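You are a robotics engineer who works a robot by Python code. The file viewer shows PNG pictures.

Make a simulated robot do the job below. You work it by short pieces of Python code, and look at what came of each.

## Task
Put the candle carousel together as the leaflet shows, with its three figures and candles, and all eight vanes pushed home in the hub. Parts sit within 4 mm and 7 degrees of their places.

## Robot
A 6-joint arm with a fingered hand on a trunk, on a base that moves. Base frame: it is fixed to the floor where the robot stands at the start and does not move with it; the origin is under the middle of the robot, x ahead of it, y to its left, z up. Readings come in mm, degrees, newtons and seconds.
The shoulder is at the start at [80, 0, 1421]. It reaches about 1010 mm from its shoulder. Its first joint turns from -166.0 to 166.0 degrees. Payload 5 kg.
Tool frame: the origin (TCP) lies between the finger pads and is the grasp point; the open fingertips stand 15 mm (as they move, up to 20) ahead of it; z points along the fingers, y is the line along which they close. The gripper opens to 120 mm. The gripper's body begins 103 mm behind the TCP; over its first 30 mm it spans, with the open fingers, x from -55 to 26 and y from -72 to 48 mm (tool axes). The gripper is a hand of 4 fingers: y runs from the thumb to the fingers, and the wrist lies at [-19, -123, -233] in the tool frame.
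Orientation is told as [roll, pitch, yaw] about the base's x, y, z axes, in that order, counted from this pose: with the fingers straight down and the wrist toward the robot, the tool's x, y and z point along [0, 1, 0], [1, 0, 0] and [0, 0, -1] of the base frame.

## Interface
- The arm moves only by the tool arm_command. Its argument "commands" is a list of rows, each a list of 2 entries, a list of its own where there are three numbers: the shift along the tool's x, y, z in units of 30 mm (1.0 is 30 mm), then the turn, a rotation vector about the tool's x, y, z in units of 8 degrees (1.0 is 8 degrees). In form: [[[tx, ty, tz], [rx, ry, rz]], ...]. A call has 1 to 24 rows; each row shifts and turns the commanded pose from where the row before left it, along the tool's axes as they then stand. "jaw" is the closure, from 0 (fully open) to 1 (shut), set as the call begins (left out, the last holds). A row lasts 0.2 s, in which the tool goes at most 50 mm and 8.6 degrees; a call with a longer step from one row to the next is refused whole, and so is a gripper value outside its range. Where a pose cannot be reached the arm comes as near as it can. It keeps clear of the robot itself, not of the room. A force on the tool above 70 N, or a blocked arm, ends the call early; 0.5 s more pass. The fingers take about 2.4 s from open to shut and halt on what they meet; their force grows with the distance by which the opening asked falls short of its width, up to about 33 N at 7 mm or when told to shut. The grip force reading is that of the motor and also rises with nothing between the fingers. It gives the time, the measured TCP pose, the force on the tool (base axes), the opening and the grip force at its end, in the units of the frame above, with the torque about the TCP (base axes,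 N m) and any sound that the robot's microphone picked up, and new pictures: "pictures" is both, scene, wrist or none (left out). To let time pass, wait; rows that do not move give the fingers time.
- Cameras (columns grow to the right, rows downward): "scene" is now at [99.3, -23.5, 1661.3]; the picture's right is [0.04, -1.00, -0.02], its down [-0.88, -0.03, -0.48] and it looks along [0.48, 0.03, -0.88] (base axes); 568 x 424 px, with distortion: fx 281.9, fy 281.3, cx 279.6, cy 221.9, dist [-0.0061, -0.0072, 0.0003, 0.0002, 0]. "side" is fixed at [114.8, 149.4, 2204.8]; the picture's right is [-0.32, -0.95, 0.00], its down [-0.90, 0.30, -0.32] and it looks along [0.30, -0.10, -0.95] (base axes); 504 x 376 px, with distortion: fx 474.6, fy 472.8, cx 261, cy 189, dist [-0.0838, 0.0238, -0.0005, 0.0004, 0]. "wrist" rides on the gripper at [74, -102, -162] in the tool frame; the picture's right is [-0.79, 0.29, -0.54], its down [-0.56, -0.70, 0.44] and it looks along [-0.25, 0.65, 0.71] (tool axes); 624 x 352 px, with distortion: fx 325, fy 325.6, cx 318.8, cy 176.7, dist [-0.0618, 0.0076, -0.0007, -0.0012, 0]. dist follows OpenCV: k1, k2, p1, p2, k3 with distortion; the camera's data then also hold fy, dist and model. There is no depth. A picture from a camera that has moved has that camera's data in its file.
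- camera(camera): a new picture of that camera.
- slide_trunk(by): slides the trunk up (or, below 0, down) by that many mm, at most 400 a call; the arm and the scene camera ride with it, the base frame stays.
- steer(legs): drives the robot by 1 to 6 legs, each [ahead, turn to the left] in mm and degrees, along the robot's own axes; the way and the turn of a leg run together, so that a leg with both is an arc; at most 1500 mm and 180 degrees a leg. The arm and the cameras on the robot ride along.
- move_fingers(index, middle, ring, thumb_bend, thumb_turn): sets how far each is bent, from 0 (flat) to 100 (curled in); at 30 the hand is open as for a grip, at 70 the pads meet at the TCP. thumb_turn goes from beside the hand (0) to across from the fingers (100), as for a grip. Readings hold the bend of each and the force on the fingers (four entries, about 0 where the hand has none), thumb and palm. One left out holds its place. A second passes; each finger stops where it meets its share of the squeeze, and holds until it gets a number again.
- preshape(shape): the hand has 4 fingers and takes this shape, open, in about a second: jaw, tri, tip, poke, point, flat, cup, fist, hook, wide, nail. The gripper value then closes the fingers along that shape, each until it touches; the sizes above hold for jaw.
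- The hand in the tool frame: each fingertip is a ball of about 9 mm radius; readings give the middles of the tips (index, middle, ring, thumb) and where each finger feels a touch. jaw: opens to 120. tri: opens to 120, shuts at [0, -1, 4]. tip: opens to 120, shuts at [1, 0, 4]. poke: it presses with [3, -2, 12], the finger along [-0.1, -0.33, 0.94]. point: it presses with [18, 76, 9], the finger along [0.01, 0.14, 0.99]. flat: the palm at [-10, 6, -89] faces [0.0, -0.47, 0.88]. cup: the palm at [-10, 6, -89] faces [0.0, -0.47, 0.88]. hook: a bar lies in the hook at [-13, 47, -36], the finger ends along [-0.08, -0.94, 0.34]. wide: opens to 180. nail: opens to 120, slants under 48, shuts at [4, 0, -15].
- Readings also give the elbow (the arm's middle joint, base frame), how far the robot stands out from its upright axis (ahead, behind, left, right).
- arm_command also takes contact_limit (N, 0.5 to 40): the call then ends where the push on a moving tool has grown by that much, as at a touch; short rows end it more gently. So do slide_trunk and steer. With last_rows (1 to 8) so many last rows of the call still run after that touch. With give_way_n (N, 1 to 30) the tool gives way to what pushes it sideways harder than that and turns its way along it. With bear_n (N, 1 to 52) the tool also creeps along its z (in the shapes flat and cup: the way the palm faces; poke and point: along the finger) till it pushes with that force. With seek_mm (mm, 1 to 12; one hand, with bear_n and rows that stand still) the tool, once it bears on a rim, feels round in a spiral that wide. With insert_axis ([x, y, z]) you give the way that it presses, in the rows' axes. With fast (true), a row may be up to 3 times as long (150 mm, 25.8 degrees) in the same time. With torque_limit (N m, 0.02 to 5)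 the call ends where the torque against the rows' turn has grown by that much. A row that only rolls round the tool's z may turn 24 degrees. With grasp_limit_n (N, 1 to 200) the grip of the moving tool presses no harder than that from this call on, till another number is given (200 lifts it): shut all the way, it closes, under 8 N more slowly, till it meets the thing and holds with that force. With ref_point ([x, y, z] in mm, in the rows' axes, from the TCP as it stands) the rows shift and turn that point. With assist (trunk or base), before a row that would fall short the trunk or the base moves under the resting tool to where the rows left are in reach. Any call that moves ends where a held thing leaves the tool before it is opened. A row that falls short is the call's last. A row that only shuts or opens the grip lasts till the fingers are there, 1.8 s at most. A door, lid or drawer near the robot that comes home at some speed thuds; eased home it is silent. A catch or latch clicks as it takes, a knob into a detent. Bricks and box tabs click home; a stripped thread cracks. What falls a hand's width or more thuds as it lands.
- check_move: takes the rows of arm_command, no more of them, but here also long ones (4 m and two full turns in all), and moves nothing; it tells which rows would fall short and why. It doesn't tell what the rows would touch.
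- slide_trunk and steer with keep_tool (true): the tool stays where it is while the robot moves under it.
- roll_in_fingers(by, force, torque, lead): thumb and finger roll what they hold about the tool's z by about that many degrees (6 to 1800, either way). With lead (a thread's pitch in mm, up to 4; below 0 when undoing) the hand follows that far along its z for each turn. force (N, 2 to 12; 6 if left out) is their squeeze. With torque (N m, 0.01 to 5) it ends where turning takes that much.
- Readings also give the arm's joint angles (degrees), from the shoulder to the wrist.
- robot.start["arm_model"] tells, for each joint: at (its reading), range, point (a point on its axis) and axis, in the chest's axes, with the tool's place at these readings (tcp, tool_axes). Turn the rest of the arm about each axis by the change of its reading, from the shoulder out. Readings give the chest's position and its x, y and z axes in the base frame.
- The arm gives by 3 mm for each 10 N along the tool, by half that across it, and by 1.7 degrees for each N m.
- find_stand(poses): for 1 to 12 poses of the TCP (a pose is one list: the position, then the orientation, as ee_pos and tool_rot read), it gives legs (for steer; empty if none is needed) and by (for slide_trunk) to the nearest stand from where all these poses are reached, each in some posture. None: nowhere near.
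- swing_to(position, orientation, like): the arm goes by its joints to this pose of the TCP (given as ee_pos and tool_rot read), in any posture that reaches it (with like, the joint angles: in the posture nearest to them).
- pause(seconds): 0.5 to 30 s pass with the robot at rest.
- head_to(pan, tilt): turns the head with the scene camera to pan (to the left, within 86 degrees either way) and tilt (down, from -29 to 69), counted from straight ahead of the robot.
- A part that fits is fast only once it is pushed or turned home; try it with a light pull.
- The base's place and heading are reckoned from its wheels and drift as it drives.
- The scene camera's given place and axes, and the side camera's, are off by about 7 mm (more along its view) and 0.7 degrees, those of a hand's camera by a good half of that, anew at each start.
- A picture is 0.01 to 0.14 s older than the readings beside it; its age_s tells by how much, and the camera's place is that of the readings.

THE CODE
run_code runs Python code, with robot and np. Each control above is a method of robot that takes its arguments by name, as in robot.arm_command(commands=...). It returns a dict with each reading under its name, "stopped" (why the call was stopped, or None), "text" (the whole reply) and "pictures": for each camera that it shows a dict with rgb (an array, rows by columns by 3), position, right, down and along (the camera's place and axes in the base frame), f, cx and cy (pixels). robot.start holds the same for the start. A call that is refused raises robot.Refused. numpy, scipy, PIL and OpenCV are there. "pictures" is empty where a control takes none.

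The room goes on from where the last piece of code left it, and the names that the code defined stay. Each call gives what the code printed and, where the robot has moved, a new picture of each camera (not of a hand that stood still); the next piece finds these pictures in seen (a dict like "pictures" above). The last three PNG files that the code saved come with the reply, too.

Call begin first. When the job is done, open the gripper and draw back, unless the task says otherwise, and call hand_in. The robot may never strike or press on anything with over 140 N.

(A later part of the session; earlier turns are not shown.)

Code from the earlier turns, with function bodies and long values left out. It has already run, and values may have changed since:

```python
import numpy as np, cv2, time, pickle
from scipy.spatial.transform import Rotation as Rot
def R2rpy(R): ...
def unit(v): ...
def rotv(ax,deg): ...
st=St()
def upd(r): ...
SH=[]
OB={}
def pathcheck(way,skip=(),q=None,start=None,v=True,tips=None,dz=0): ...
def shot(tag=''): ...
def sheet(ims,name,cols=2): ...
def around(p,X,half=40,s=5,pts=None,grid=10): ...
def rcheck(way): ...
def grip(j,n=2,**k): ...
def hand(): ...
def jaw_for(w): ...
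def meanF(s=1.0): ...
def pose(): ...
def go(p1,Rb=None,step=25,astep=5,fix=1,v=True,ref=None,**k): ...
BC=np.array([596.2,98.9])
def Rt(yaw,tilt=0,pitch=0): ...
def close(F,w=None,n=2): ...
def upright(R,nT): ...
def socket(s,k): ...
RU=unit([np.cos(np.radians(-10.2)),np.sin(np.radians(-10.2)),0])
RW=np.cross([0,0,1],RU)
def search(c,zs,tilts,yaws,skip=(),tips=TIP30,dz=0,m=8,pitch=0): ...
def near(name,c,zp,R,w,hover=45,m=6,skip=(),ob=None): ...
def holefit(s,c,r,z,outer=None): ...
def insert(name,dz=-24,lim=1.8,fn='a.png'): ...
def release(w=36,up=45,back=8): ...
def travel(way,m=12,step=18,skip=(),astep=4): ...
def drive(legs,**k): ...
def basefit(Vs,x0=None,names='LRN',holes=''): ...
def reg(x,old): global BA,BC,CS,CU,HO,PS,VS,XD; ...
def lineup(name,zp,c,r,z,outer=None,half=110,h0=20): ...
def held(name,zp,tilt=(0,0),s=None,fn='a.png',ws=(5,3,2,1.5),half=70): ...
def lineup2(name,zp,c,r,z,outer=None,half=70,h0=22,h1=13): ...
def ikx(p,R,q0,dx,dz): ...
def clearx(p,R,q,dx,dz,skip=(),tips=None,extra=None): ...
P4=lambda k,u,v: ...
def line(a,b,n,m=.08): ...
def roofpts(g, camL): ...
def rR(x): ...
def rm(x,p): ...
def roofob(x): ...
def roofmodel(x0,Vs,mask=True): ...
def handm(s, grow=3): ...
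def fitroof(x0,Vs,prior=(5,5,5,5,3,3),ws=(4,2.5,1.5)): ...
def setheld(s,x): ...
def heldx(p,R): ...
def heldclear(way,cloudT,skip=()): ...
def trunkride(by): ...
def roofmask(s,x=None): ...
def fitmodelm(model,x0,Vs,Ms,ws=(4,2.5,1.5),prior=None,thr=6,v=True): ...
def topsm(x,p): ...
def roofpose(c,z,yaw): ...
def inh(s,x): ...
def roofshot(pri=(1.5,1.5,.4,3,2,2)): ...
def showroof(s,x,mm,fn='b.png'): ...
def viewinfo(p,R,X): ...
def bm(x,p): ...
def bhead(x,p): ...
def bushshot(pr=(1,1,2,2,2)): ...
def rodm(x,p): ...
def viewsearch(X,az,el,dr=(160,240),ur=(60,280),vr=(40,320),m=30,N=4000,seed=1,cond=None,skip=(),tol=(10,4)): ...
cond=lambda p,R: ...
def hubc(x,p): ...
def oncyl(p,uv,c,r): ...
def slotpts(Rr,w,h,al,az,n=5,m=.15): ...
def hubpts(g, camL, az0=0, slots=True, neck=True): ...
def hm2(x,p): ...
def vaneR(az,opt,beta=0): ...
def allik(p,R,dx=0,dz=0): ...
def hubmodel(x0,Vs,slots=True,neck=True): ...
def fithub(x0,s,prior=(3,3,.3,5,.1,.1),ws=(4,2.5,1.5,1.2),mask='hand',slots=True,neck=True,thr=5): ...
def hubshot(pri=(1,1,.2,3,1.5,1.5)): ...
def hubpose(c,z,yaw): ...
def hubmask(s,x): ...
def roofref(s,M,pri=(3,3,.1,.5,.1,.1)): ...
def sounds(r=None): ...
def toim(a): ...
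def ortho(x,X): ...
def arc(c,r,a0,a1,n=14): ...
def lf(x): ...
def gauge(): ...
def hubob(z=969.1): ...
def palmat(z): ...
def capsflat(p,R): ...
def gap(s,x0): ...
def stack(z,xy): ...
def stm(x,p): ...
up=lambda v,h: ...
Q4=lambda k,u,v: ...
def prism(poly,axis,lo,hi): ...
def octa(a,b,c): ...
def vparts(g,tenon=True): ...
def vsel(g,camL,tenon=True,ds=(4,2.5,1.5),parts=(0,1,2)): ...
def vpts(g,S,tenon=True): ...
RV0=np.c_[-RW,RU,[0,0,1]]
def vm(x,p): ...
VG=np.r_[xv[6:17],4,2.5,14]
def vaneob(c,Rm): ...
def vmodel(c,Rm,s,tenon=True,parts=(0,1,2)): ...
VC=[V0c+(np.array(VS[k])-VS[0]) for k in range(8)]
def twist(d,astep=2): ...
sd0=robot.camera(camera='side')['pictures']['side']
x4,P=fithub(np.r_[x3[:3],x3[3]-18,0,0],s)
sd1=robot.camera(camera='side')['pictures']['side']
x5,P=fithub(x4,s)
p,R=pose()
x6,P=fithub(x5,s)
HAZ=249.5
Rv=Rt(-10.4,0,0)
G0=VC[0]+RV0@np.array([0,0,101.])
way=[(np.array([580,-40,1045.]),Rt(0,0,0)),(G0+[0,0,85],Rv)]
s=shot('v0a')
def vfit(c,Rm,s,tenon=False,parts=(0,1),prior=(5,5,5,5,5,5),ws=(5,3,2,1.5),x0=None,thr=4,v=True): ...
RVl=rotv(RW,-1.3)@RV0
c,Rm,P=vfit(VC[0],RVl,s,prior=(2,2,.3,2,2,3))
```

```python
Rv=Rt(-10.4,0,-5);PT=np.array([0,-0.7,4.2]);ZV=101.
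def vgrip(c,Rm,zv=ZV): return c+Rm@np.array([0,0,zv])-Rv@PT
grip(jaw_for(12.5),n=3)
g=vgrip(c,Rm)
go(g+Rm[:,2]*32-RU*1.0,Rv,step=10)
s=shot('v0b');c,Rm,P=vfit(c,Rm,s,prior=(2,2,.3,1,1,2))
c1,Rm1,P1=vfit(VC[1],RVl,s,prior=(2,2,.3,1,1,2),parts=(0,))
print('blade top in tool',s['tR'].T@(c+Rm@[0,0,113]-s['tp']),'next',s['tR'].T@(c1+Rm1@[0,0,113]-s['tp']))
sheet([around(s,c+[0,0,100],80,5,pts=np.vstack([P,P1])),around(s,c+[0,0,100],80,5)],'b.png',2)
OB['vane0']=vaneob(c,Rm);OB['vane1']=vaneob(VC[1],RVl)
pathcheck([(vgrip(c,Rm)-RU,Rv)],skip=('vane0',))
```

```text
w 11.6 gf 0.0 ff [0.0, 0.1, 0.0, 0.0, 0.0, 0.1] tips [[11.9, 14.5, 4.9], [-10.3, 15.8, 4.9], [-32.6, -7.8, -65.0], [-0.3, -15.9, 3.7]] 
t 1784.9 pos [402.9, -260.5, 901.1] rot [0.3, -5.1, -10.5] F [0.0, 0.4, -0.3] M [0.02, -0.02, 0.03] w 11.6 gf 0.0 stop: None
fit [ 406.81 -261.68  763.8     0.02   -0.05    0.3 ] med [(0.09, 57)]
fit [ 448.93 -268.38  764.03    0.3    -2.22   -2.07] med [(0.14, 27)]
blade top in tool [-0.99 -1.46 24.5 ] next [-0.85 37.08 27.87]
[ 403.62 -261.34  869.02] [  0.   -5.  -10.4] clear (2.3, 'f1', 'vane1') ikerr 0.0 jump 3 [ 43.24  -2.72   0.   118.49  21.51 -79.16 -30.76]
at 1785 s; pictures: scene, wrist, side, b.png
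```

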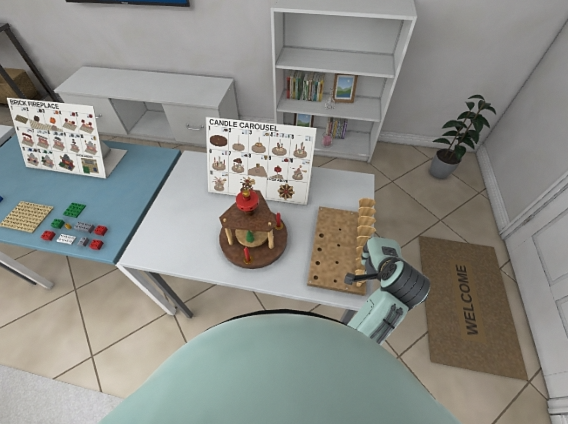

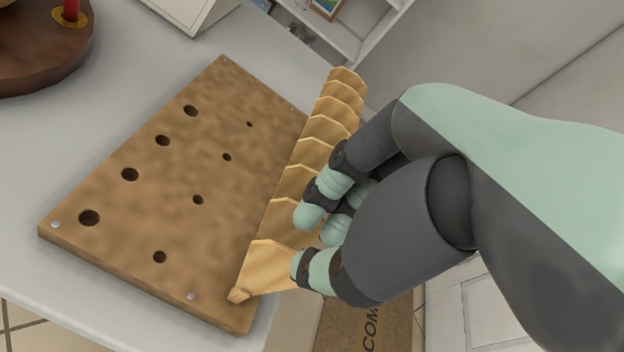

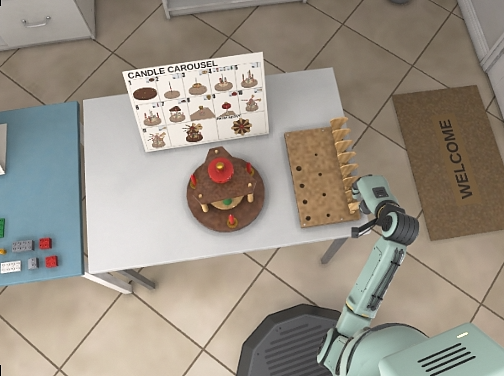

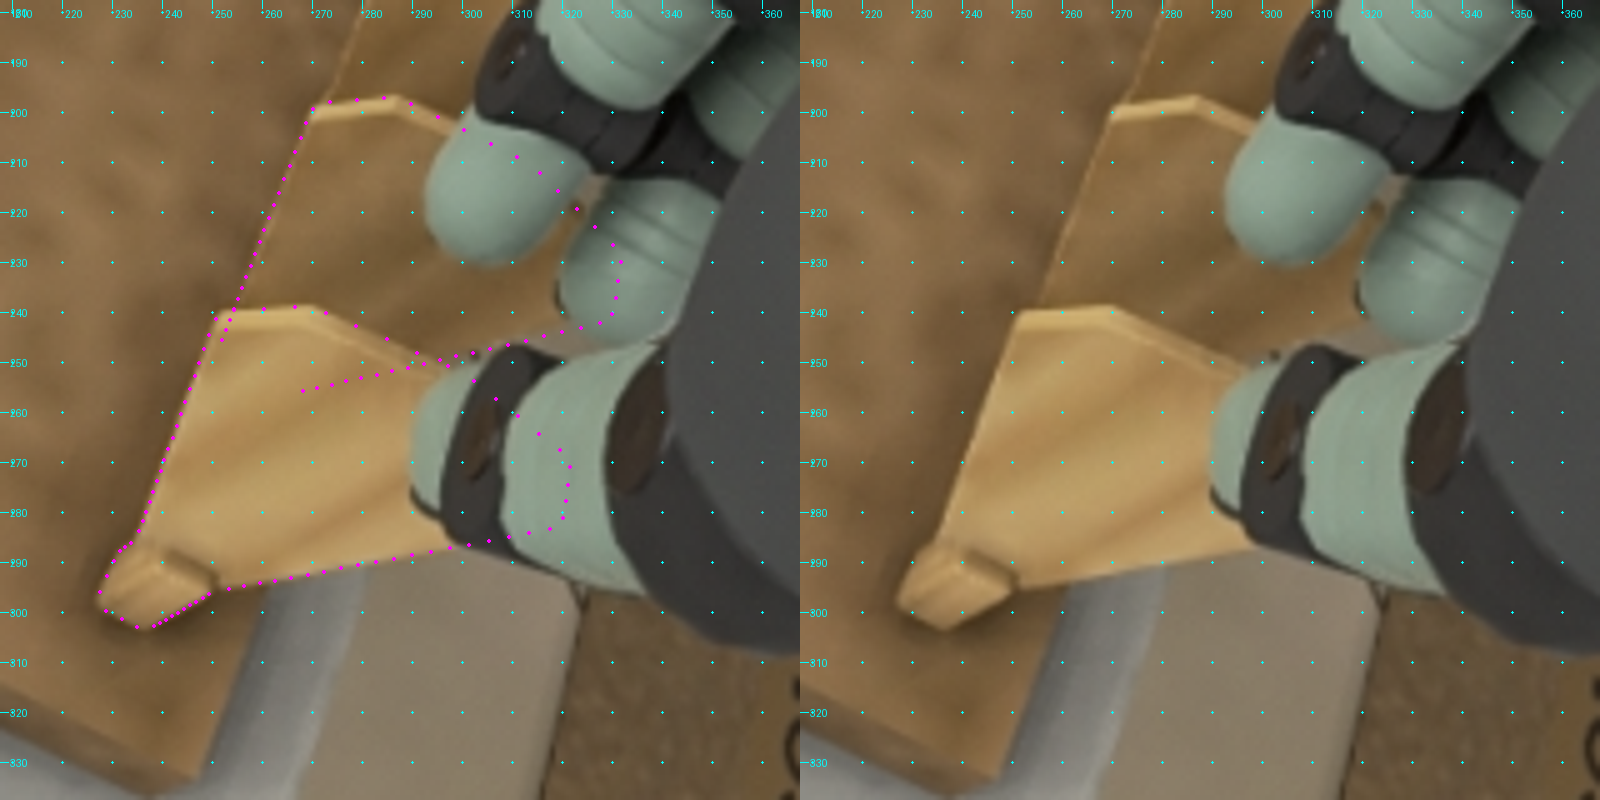

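```python
g=vgrip(c,Rm)
go(g-RU*0.7,Rv,step=5,contact_limit=2);hand()
s=shot('v0c');c,Rm,P=vfit(c,Rm,s,prior=(2,2,.3,1,1,2))
print('blade at pinch in tool',s['tR'].T@(c+Rm@[0,0,ZV]-s['tp']))
sheet([around(s,c+[0,0,90],80,5,pts=P),around(s,c+[0,0,90],80,5)],'b.png',2)
```

```text
t 1789.6 pos [404.6, -260.2, 868.0] rot [0.3, -5.1, -10.5] F [0.0, 0.0, -0.3] M [0.03, -0.03, -0.03] w 11.6 gf 0.1 stop: None
  w 11.6 gf 0.1 ff [0.0, 0.0, 0.0, 0.1, 0.1, 0.0] tips [[11.9, 14.5, 4.9], [-10.3, 15.8, 4.9], [-32.6, -7.8, -65.0], [-0.3, -15.9, 3.7]] 
fit [ 407.47 -262.86  763.87   -0.17    0.1     0.07] med [(0.07, 46)]
blade at pinch in tool [-1.93  0.85  3.1 ]
at 1790 s; pictures: scene, wrist, side, b.png
```

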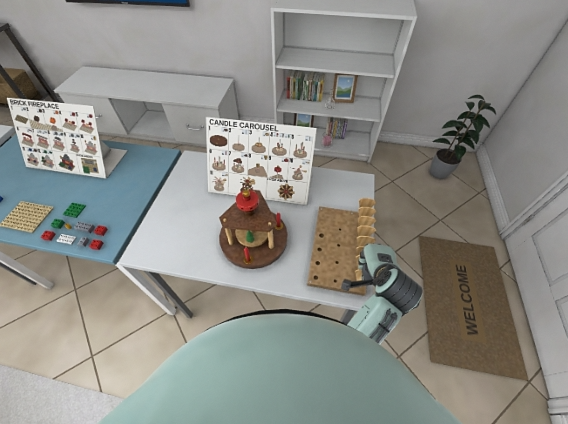

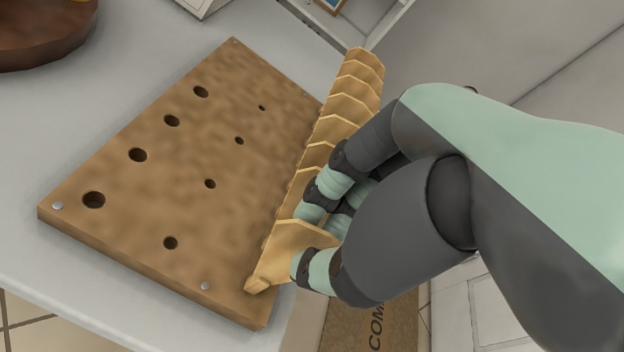

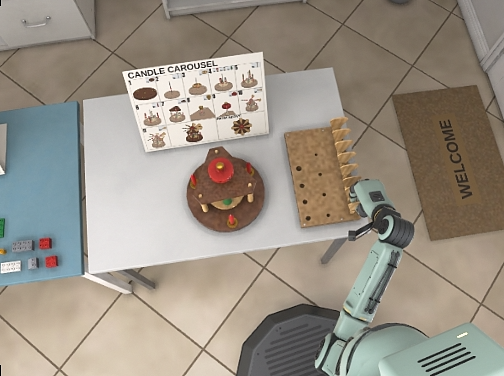

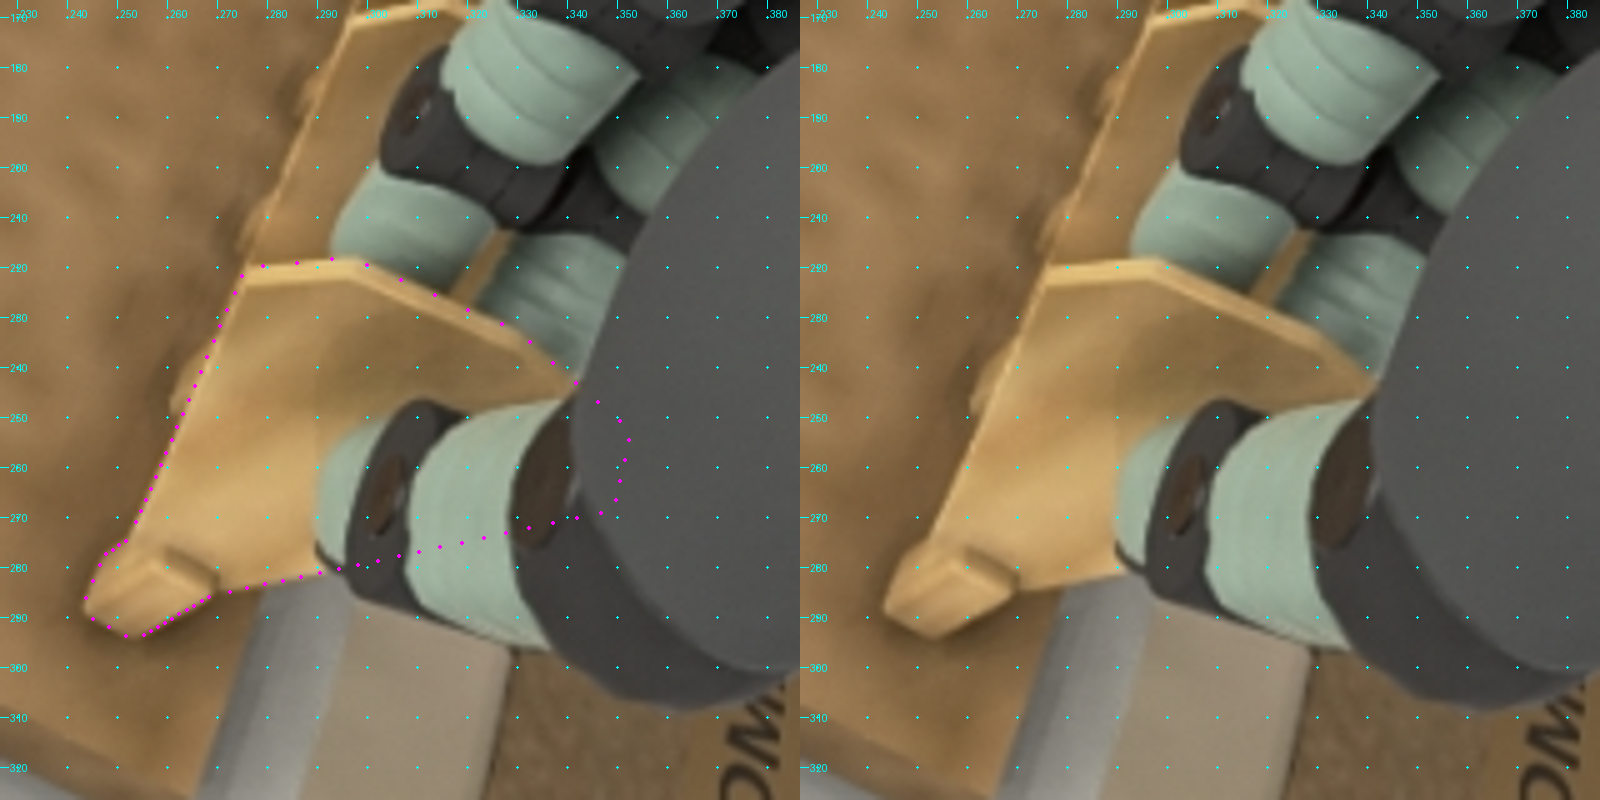

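```python
p,R=pose();go(p+R@np.array([-1.6,1.2,0]),step=3,fix=0)
close(12);print(st.r['text'])
s=shot('v0d');c,Rm,P=vfit(c,Rm,s,prior=(2,2,.3,2,2,3))
def vin(s,c,Rm): return s['tR'].T@(c-s['tp']),s['tR'].T@Rm
print('blade at pinch in tool',s['tR'].T@(c+Rm@[0,0,ZV]-s['tp']),vin(s,c,Rm))
sheet([around(s,c+[0,0,90],80,5,pts=P),around(s,c+[0,0,90],80,5)],'b.png',2)
```

```text
t 1791.9 pos [405.2, -261.9, 868.6] rot [0.3, -5.0, -10.5] F [1.2, 0.0, -0.2] M [0.0, -0.02, 0.0] w 11.6 gf 0.1 stop: None
  w 1.2 gf 11.9 ff [5.5, 5.1, 0.1, 0.1, 10.4, 0.1] tips [[12.4, 6.8, 4.5], [-10.7, 9.7, 3.9], [-33.1, -7.8, -70.8], [-0.3, -9.2, 3.2]] [[11.2, 1.4, 4.7], [-12.3, 1.7, 4.5], None, [0.6, -2.0, 3.2]]
  w 1.3 gf 11.7 ff [5.6, 5.0, 0.0, 0.0, 10.6, 0.0] tips [[11.3, 6.7, 4.0], [-12.6, 8.0, 3.8], [-32.6, -5.1, -77.7], [-0.3, -9.2, 3.2]] [[10.5, 1.0, 4.3], [-12.4, 1.8, 4.0], None, [0.0, -1.4, 3.1]]
clock: 1795.2
ee_pos: [405.2, -261.9, 868.5]
tool_rot: [0.3, -5.1, -10.5]
force: [-1.3, 0.1, 0.5]
mean force: [-0.05, -0.22, -0.06]
moment: [-0.01, -0.01, 0.01]
gripper_width: 1.3
finger_force: 11.7
shape: tri
bend: [70.0, 70.0, 100.0, 69.0, 100.0]
finger forces: [5.6, 5.0, 0.0, 0.0, 10.6, 0.0]
fingertips: [[11.3, 6.7, 4.0], [-12.6, 8.0, 3.8], [-32.6, -5.1, -77.7], [-0.3, -9.2, 3.2]]
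touch: [[10.5, 1.0, 4.3], [-12.4, 1.8, 4.0], -, [0.0, -1.4, 3.1]]
joint angles: [43.3, -2.6, 0.0, 118.0, 21.6, -78.8, -30.8]
elbow: [25.9, -16.2, 979.5]
trunk travel left (down, up): [-670.0, 170.0]
robot x, y, heading: [-66.6, -1.1, -0.9]
stands out: [528.0, 296.0, 338.0, 341.0]
chest position: [-67.4, -21.5, 1391.5]
chest axes: [[1.0, -0.0097, -0.0003], [0.0097, 0.9998, 0.0155], [0.0002, -0.0155, 0.9999]]
head pan, tilt: [2.0, 55.0]
fit [ 408.36 -261.94  763.93    0.21   -0.14    1.28] med [(0.1, 47)]
blade at pinch in tool [-0.03  0.1   3.47] (array([ -0.11,  -6.23, 104.27]), array([[-1.  ,  0.04,  0.  ],
       [ 0.04,  1.  ,  0.06],
       [ 0.  ,  0.06, -1.  ]]))
at 1795 s; pictures: scene, wrist, side, b.png
```

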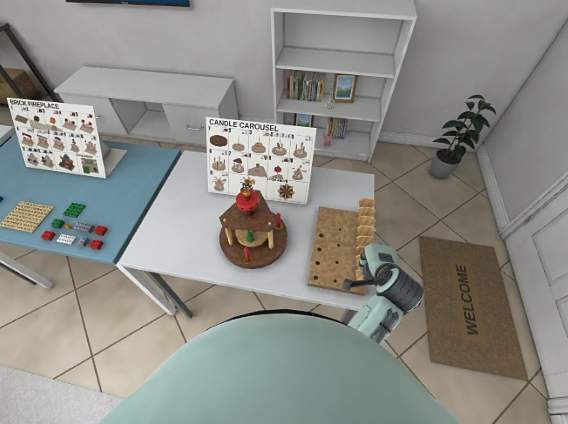

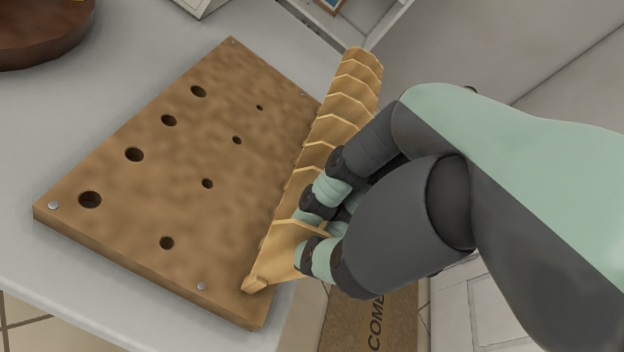

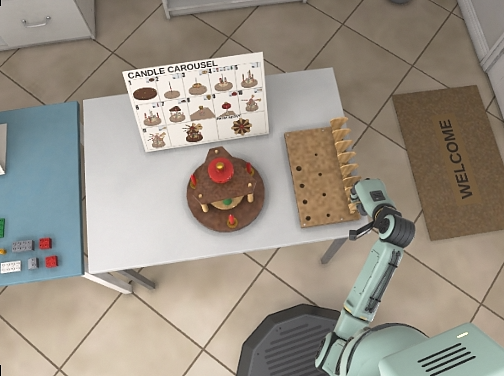

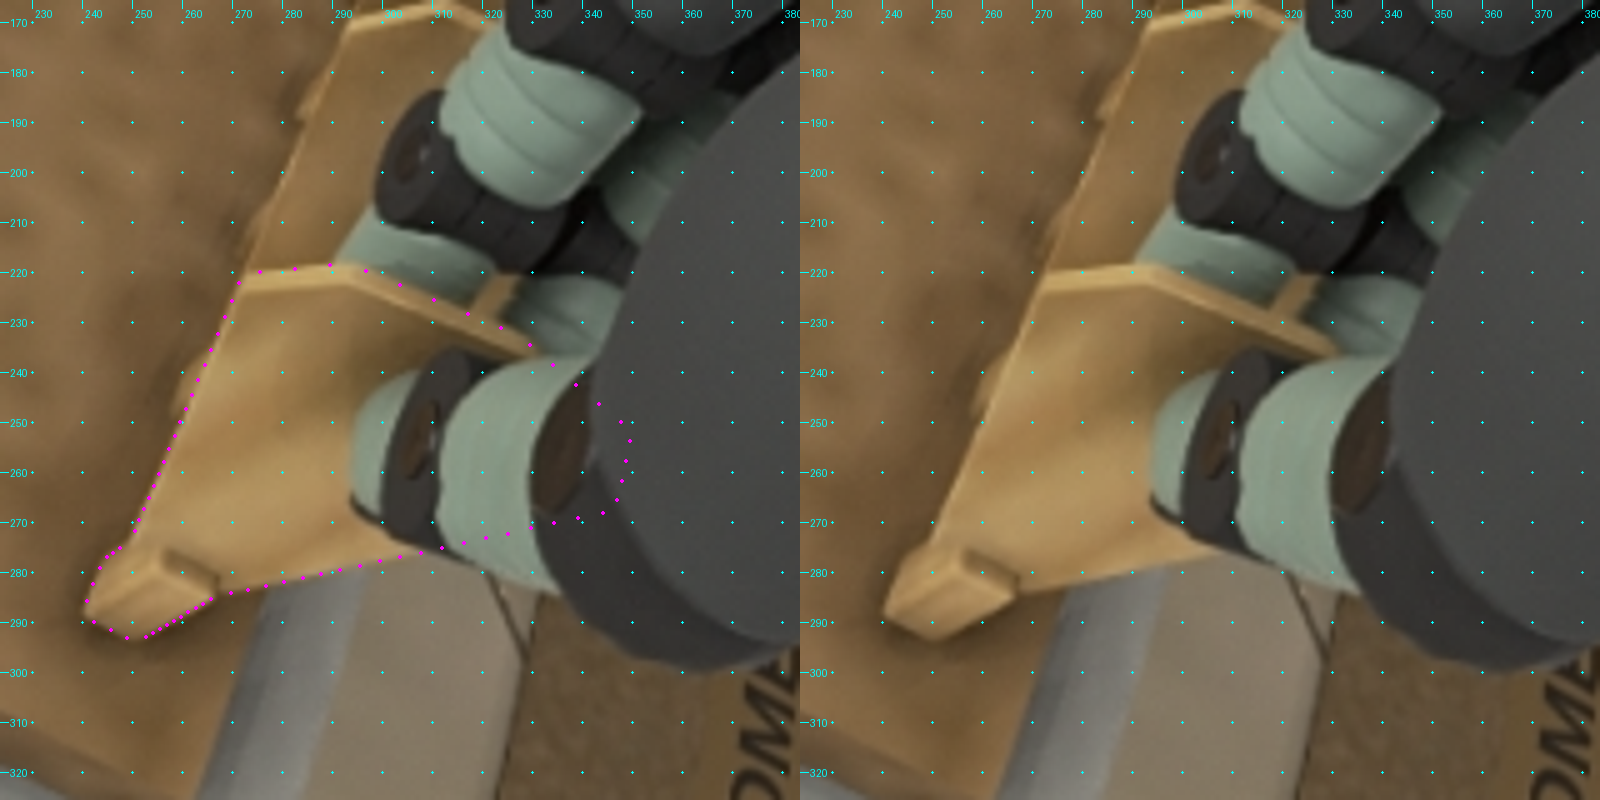

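```python
p,R=pose();ax=unit(Rm[:,2]+np.array([0,0,1]))
go(p+ax*10,step=2.5,fix=0,contact_limit=4);print(meanF());sA=shot('v0e')
go(p+ax*32,step=4,fix=0,contact_limit=4);hand()
s=shot('v0f')
hp,hR=vin(SH[-3],c,Rm)
c2,Rm2,P=vfit(s['tp']+s['tR']@hp,s['tR']@hR,s,prior=(2,2,2,3,3,3))
print(vin(s,c2,Rm2))
sheet([around(sA,c2+[0,0,-20],30,12),around(s,c2,30,12,pts=P),around(s,c2,30,12),around(s,c2+[0,0,70],72,5,pts=P)],'b.png',2)
```

```text
t 1797.5 pos [406.1, -264.0, 879.1] rot [0.3, -5.1, -10.5] F [0.2, -0.5, 0.8] M [-0.01, 0.01, -0.04] w 1.5 gf 11.9 stop: None
[-0.1   0.12 -0.06]
t 1801.1 pos [405.8, -261.1, 900.4] rot [0.3, -5.1, -10.5] F [0.8, 0.7, 0.5] M [-0.02, 0.03, -0.02] w 1.9 gf 12.1 stop: None
  w 1.9 gf 12.1 ff [5.7, 4.7, 0.0, 0.1, 10.4, 0.0] tips [[11.3, 6.7, 4.0], [-12.6, 8.0, 3.8], [-32.6, -5.1, -77.7], [0.3, -10.8, 2.9]] [[10.9, -0.3, 4.2], [-12.2, 2.3, 3.5], None, [-0.5, -1.6, 2.6]]
fit [ 408.09 -260.44  795.68    0.51   -0.56    3.84] med [(0.1, 48)]
(array([  0.79,  -7.28, 103.87]), array([[-0.99,  0.1 , -0.01],
       [ 0.1 ,  0.99,  0.06],
       [ 0.02,  0.05, -1.  ]]))
at 1801 s; pictures: scene, wrist, side, b.png
```

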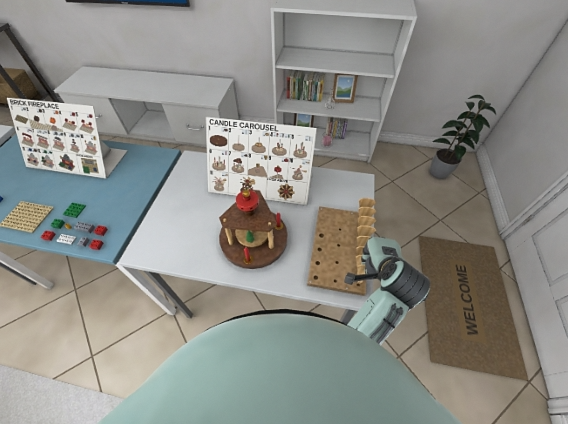

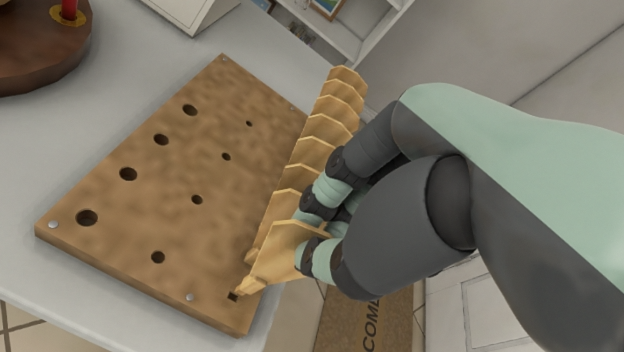

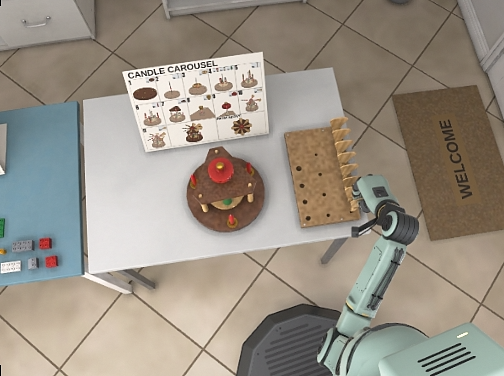

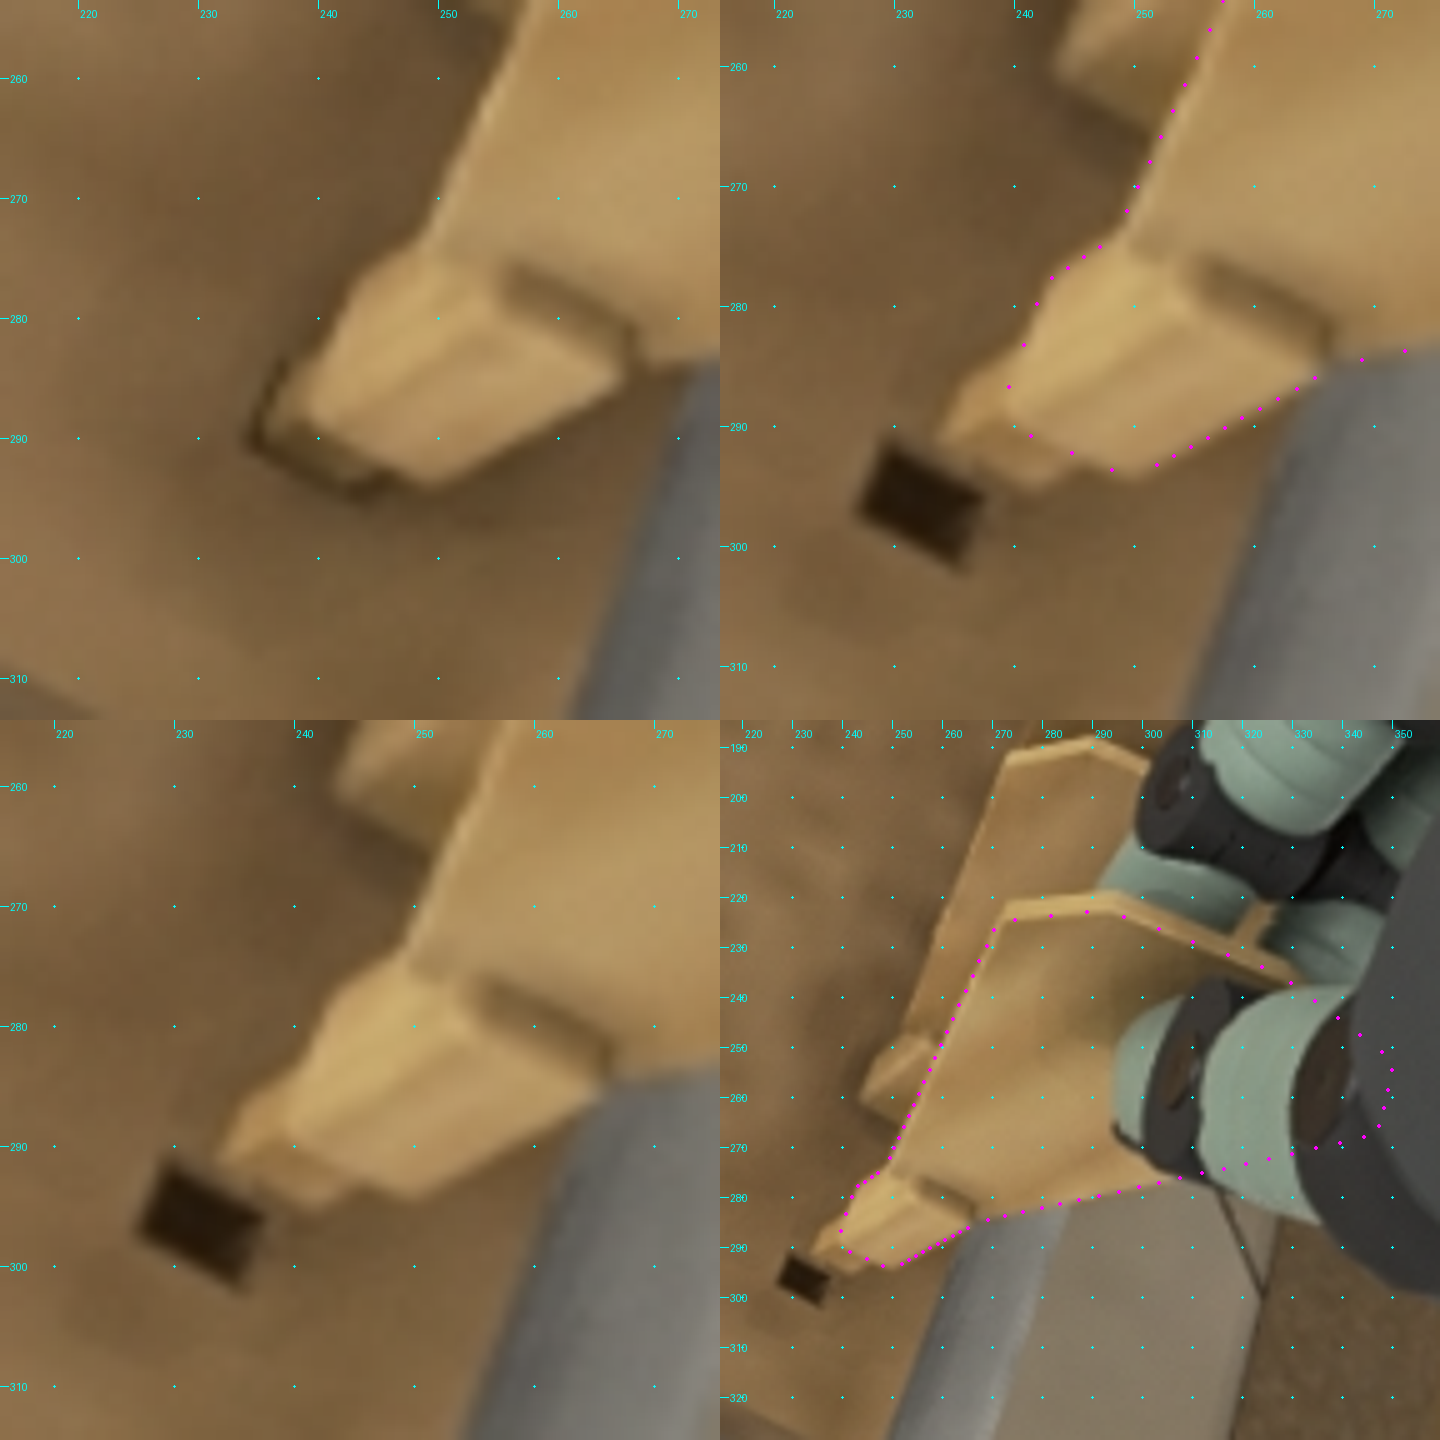

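```python
hp,hR=vin(SH[-3],c,Rm)   # in-hand from the closing picture
VH=[hp,hR]
def vcloud():
    X=vaneob(np.zeros(3),np.eye(3));X=np.vstack([X,[[0,0,-z] for z in (7,14,22)]]);return X@VH[1].T+VH[0]
def vtarget(az,z=967.,cen=None):
    # vane frame when seated: Z outward, Y = -n (thumb on top)
    cen=np.array([596.2,97.6]) if cen is None else cen
    R_,er=vaneR(az,-1);Y=R_[:,1];return np.r_[cen[:2],z],np.c_[np.cross(Y,er),Y,er],er
def vpose(az,r,z=967.,cen=None):
    C,Rw,er=vtarget(az,z,cen);R=Rw@VH[1].T;return C+er*r-R@VH[0],R
for k in ('vane0',): OB.pop(k)
p,R=pose()
pA,RA=vpose(HAZ,34.6+22+40)
way=[(p+[0,0,50]-RU*10,R),(np.array([450,-190,975.]),(Rot.from_matrix(R)*Rot.from_rotvec(Rot.from_matrix(R.T@RA).as_rotvec()*.5)).as_matrix()),(pA,RA)]
pathcheck(way);heldclear(way,vcloud());print(rcheck(way))
pathcheck(way+[vpose(HAZ,34.6)],skip=('hub',))
```

```text
[ 394.73 -260.95  950.85] [  0.15  -5.03 -10.45] clear (48.8, 'f1', 'vane1') ikerr 0.0 jump 5 [ 44.17   1.81   0.   128.77  21.79 -93.24 -25.89]
[ 450. -190.  975.] [ 38.12  25.02 -32.53] clear (69.1, 'f1', 'vane1') ikerr 0.0 jump 6 [  41.12   14.21    0.    114.45   33.94 -110.86   28.34]
[525.67 -90.68 967.3 ] [ 83.3   61.84 -28.14] clear (61.8, 'palm', 'vane1') ikerr 0.0 jump 6 [ 34.92  10.     0.   101.39  54.16 -96.65  75.93]
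held clear [(np.float64(39.3), 'vane1'), (np.float64(45.7), 'vane1'), (np.float64(41.1), 'hub')]
(True, 'every row is in reach')
[ 394.73 -260.95  950.85] [  0.15  -5.03 -10.45] clear (48.8, 'f1', 'vane1') ikerr 0.0 jump 5 [ 44.17   1.81   0.   128.77  21.79 -93.24 -25.89]
[ 450. -190.  975.] [ 38.12  25.02 -32.53] clear (69.1, 'f1', 'vane1') ikerr 0.0 jump 6 [  41.12   14.21    0.    114.45   33.94 -110.86   28.34]
[525.67 -90.68 967.3 ] [ 83.3   61.84 -28.14] clear (61.8, 'palm', 'vane1') ikerr 0.0 jump 6 [ 34.92  10.     0.   101.39  54.16 -96.65  75.93]
[547.38 -32.6  967.3 ] [ 83.3   61.84 -28.14] clear (51.4, 'f1', 'roof') ikerr 0.0 jump 4 [ 26.87   8.37   0.   103.37  51.51 -90.9   80.75]
at 1801 s; pictures: scene, wrist, side
```

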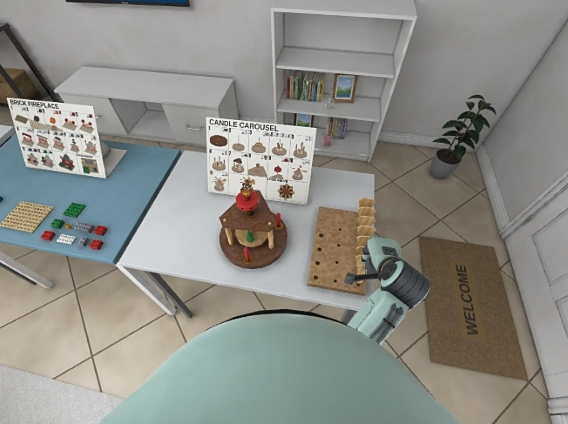

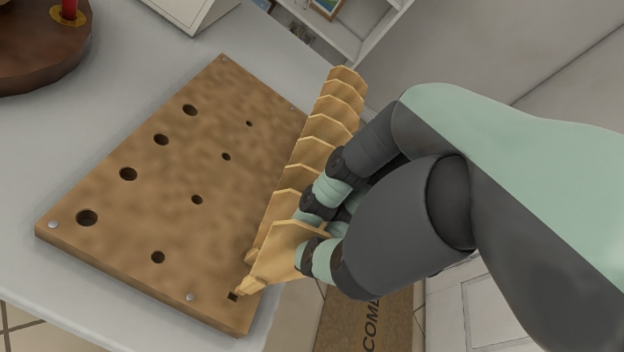

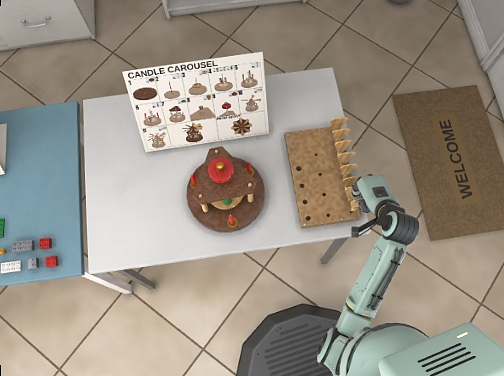

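```python
travel(way[:2],step=14,astep=3);sM=shot('v0m')
travel(way[2:],step=14,astep=3);hand()
s=shot('v0g')
def vnow(s): return s['tp']+s['tR']@VH[0],s['tR']@VH[1]
cM,RM,PM=vfit(*vnow(sM),sM,prior=(2,2,2,3,3,3));print(vin(sM,cM,RM))
c2,Rm2,P=vfit(*vnow(s),s,prior=(2,2,2,3,3,3));print(vin(s,c2,Rm2))
sheet([around(sM,cM,30,12,pts=PM),around(sM,cM+RM@[0,0,70],72,5,pts=PM),around(s,c2,30,12),around(s,c2+Rm2@[0,0,30],90,4,pts=P)],'b.png',2)
```

```text
[ 394.73 -260.95  950.85] [  0.15  -5.03 -10.45] clear (48.8, 'f1', 'vane1') ikerr 0.0 jump 5 [ 44.17   1.81   0.   128.77  21.79 -93.24 -25.89]
[ 450. -190.  975.] [ 38.12  25.02 -32.53] clear (69.1, 'f1', 'vane1') ikerr 0.0 jump 6 [  41.12   14.21    0.    114.45   33.94 -110.86   28.34]
t 1809.5 pos [450.9, -189.3, 974.2] rot [37.8, 24.6, -32.8] F [-0.8, 0.1, -1.0] M [0.01, -0.03, 0.0] w 0.3 gf 12.1 stop: None
[525.67 -90.68 967.3 ] [ 83.3   61.84 -28.14] clear (61.8, 'palm', 'vane1') ikerr 0.0 jump 6 [ 34.92  10.     0.   101.39  54.16 -96.65  75.93]
t 1814.8 pos [525.5, -91.2, 966.9] rot [83.0, 61.5, -28.5] F [0.3, -0.3, 0.2] M [0.02, -0.03, 0.01] w 0.3 gf 11.8 stop: None
  w 0.3 gf 11.8 ff [5.9, 5.0, 0.0, 0.1, 10.8, 0.0] tips [[11.3, 6.7, 4.0], [-12.6, 8.0, 3.8], [-32.6, -5.1, -77.7], [0.0, -9.4, 2.3]] [[10.7, 0.7, 3.8], [-12.4, 1.7, 3.6], None, [0.3, -2.1, 4.3]]
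fit [ 451.77 -115.1   903.53    0.04   -0.81    0.27] med [(0.1, 48)]
(array([  0.38,  -6.75, 102.24]), array([[-1.  ,  0.05, -0.  ],
       [ 0.05,  1.  ,  0.06],
       [ 0.01,  0.06, -1.  ]]))
fit [561.93   5.42 965.92  -2.24  -2.77  -0.86] med [(0.06, 47)]
(array([  0.31,  -6.32, 102.43]), array([[-1.  ,  0.09, -0.  ],
       [ 0.09,  0.99,  0.04],
       [ 0.01,  0.04, -1.  ]]))
at 1815 s; pictures: scene, wrist, side, b.png
```

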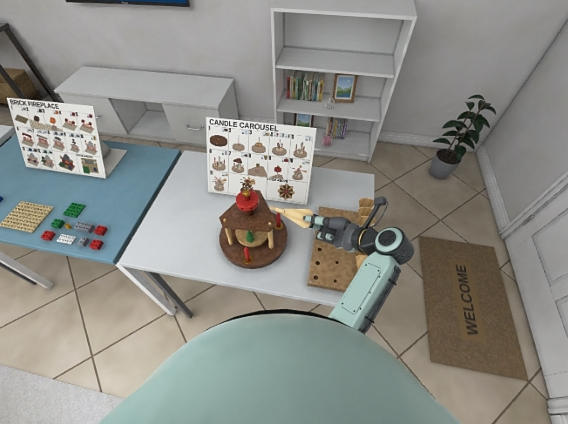

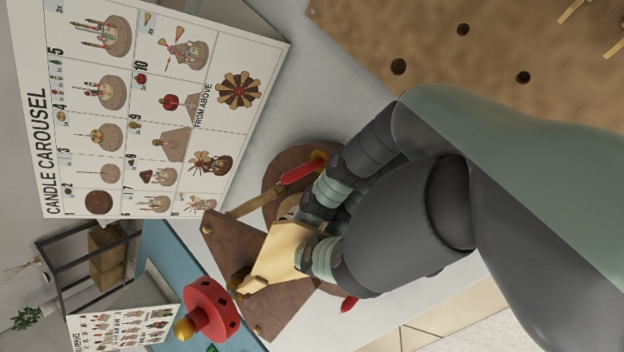

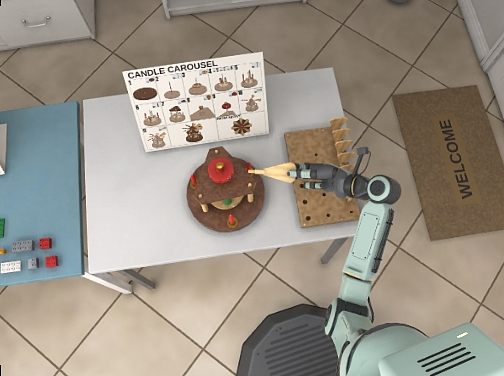

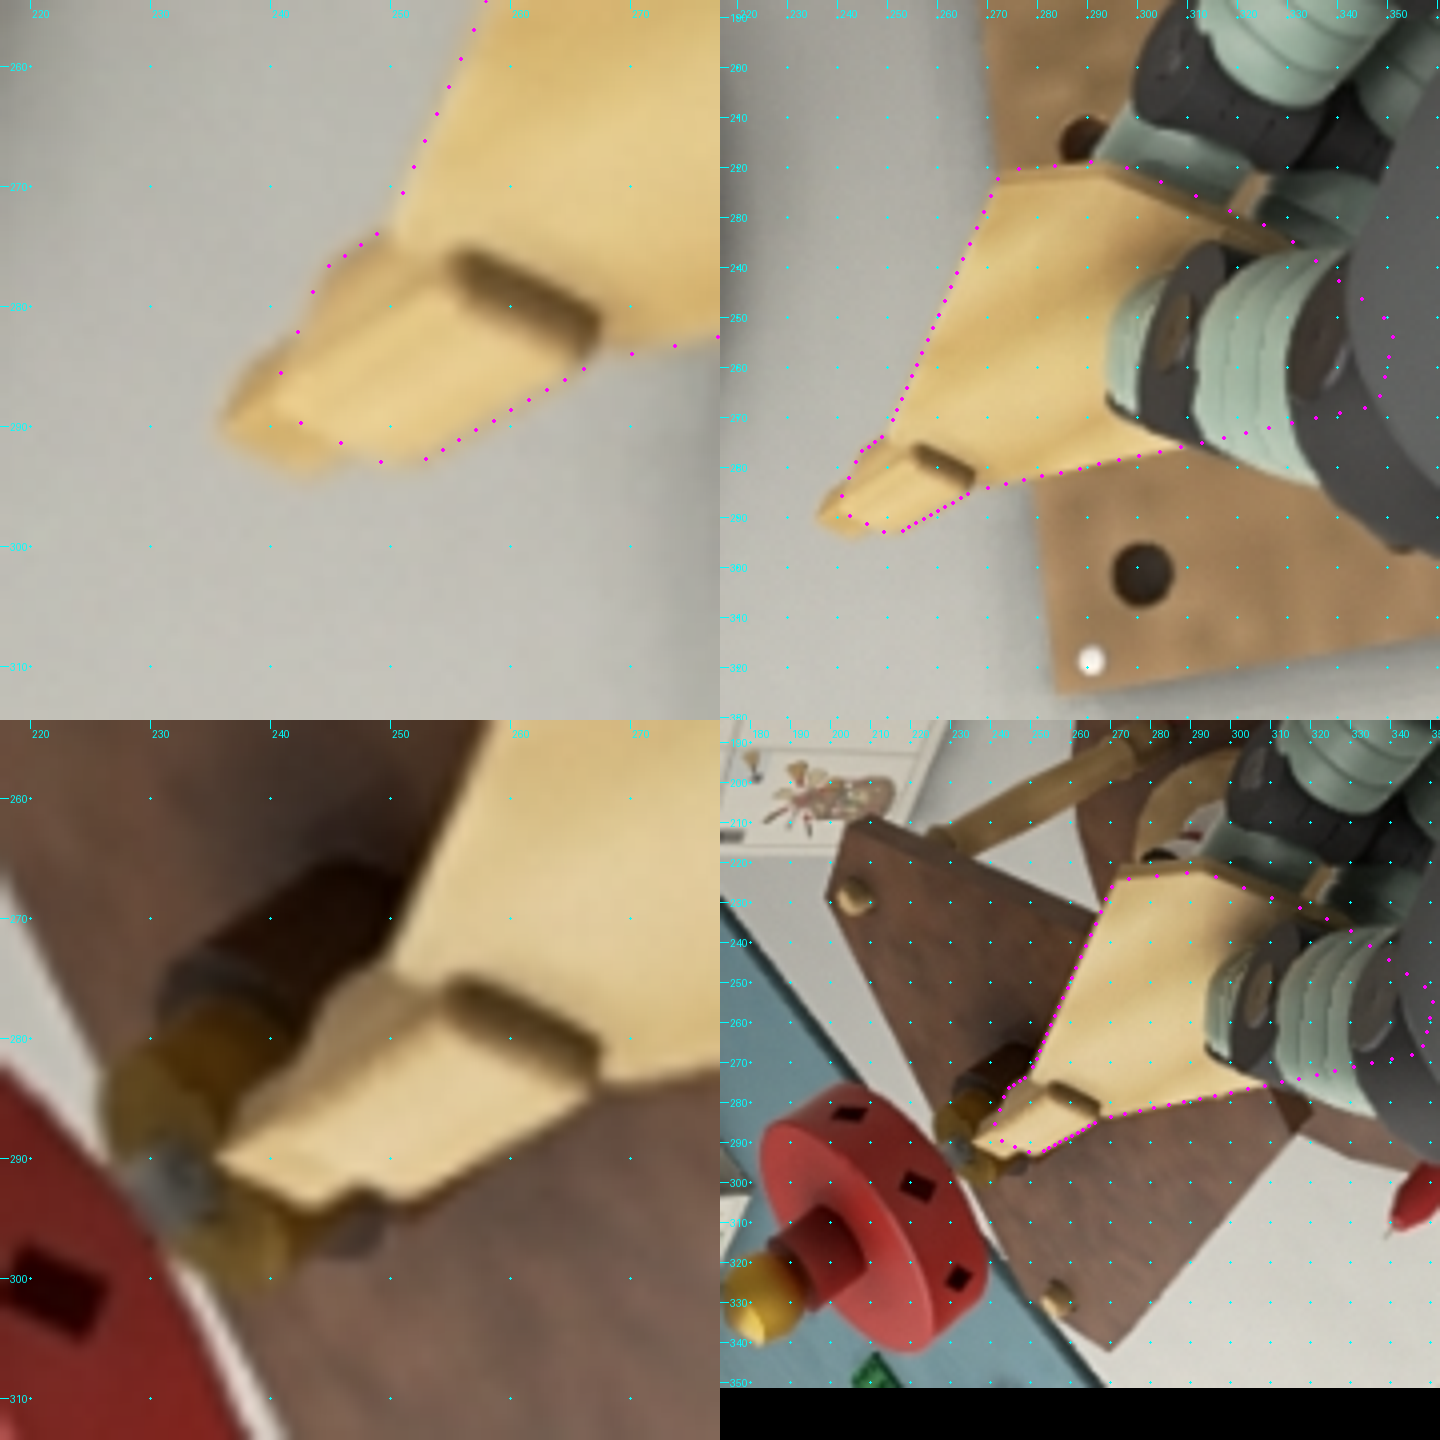

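```python
def tfit(shots,poses,t0=(4,2.5,19)):
    g0=VG.copy();g0[11:14]=t0
    Ss=[vsel(g0,Rm.T@(s['position']-c),True,ds=(4,2.5,1.0)) for s,(c,Rm) in zip(shots,poses)]
    ids={id(s):i for i,s in enumerate(shots)}
    def m(x,p):
        i=ids[id(p)];g=VG.copy();g[11:14]=x[:3];X,T=vpts(g,Ss[i]);c,Rm=poses[i];y=x[3+6*i:9+6*i]
        Rn=Rot.from_rotvec(y[3:],degrees=True).as_matrix()@Rm;return X@Rn.T+c+y[:3],T@Rn.T
    x=fitmodelm(m,np.r_[t0,np.zeros(6*len(shots))],shots,[handm(s) for s in shots],ws=(2,1.5,1.2),prior=[1,1,5]+[1,1,1,1,1,1]*len(shots),thr=4)
    return x,[m(x,s)[0] for s in shots]
sf=[a for a in SH if a.get('tag')=='v0f'];sf=sf[0] if sf else SH[-3]
poses=[(cM,RM),(s['tp']+s['tR']@vin(sM,cM,RM)[0],s['tR']@vin(sM,cM,RM)[1]),(sf['tp']+sf['tR']@vin(sM,cM,RM)[0],sf['tR']@vin(sM,cM,RM)[1])]
x,Ps=tfit([sM,s,sf],poses)
xh,Ph=fithub([596.2,97.6,967,HAZ,0,0],s,prior=(3,3,3,3,.3,.3),ws=(5,3,2,1.2))
sheet([around(sM,cM,20,18,pts=Ps[0]),around(s,c2,20,18,pts=Ps[1]),around(sf,poses[2][0],20,18,pts=Ps[2]),around(s,xh[:3],45,8,pts=Ph)],'b.png',2)
```

```text
fit [ 4.02  2.55 16.96 -0.03 -0.26  0.51 -0.09 -0.06 -0.06 -0.28 -1.19  0.26 -0.38 -0.18 -0.12 -0.83  0.93 -0.22  0.51  0.54  0.47] med [(0.09, 78), (0.09, 77), (0.12, 74)]
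fit [595.67  94.06 967.03 249.55   0.35  -0.15] med [(0.12, 118)]
at 1815 s; pictures: b.png
```

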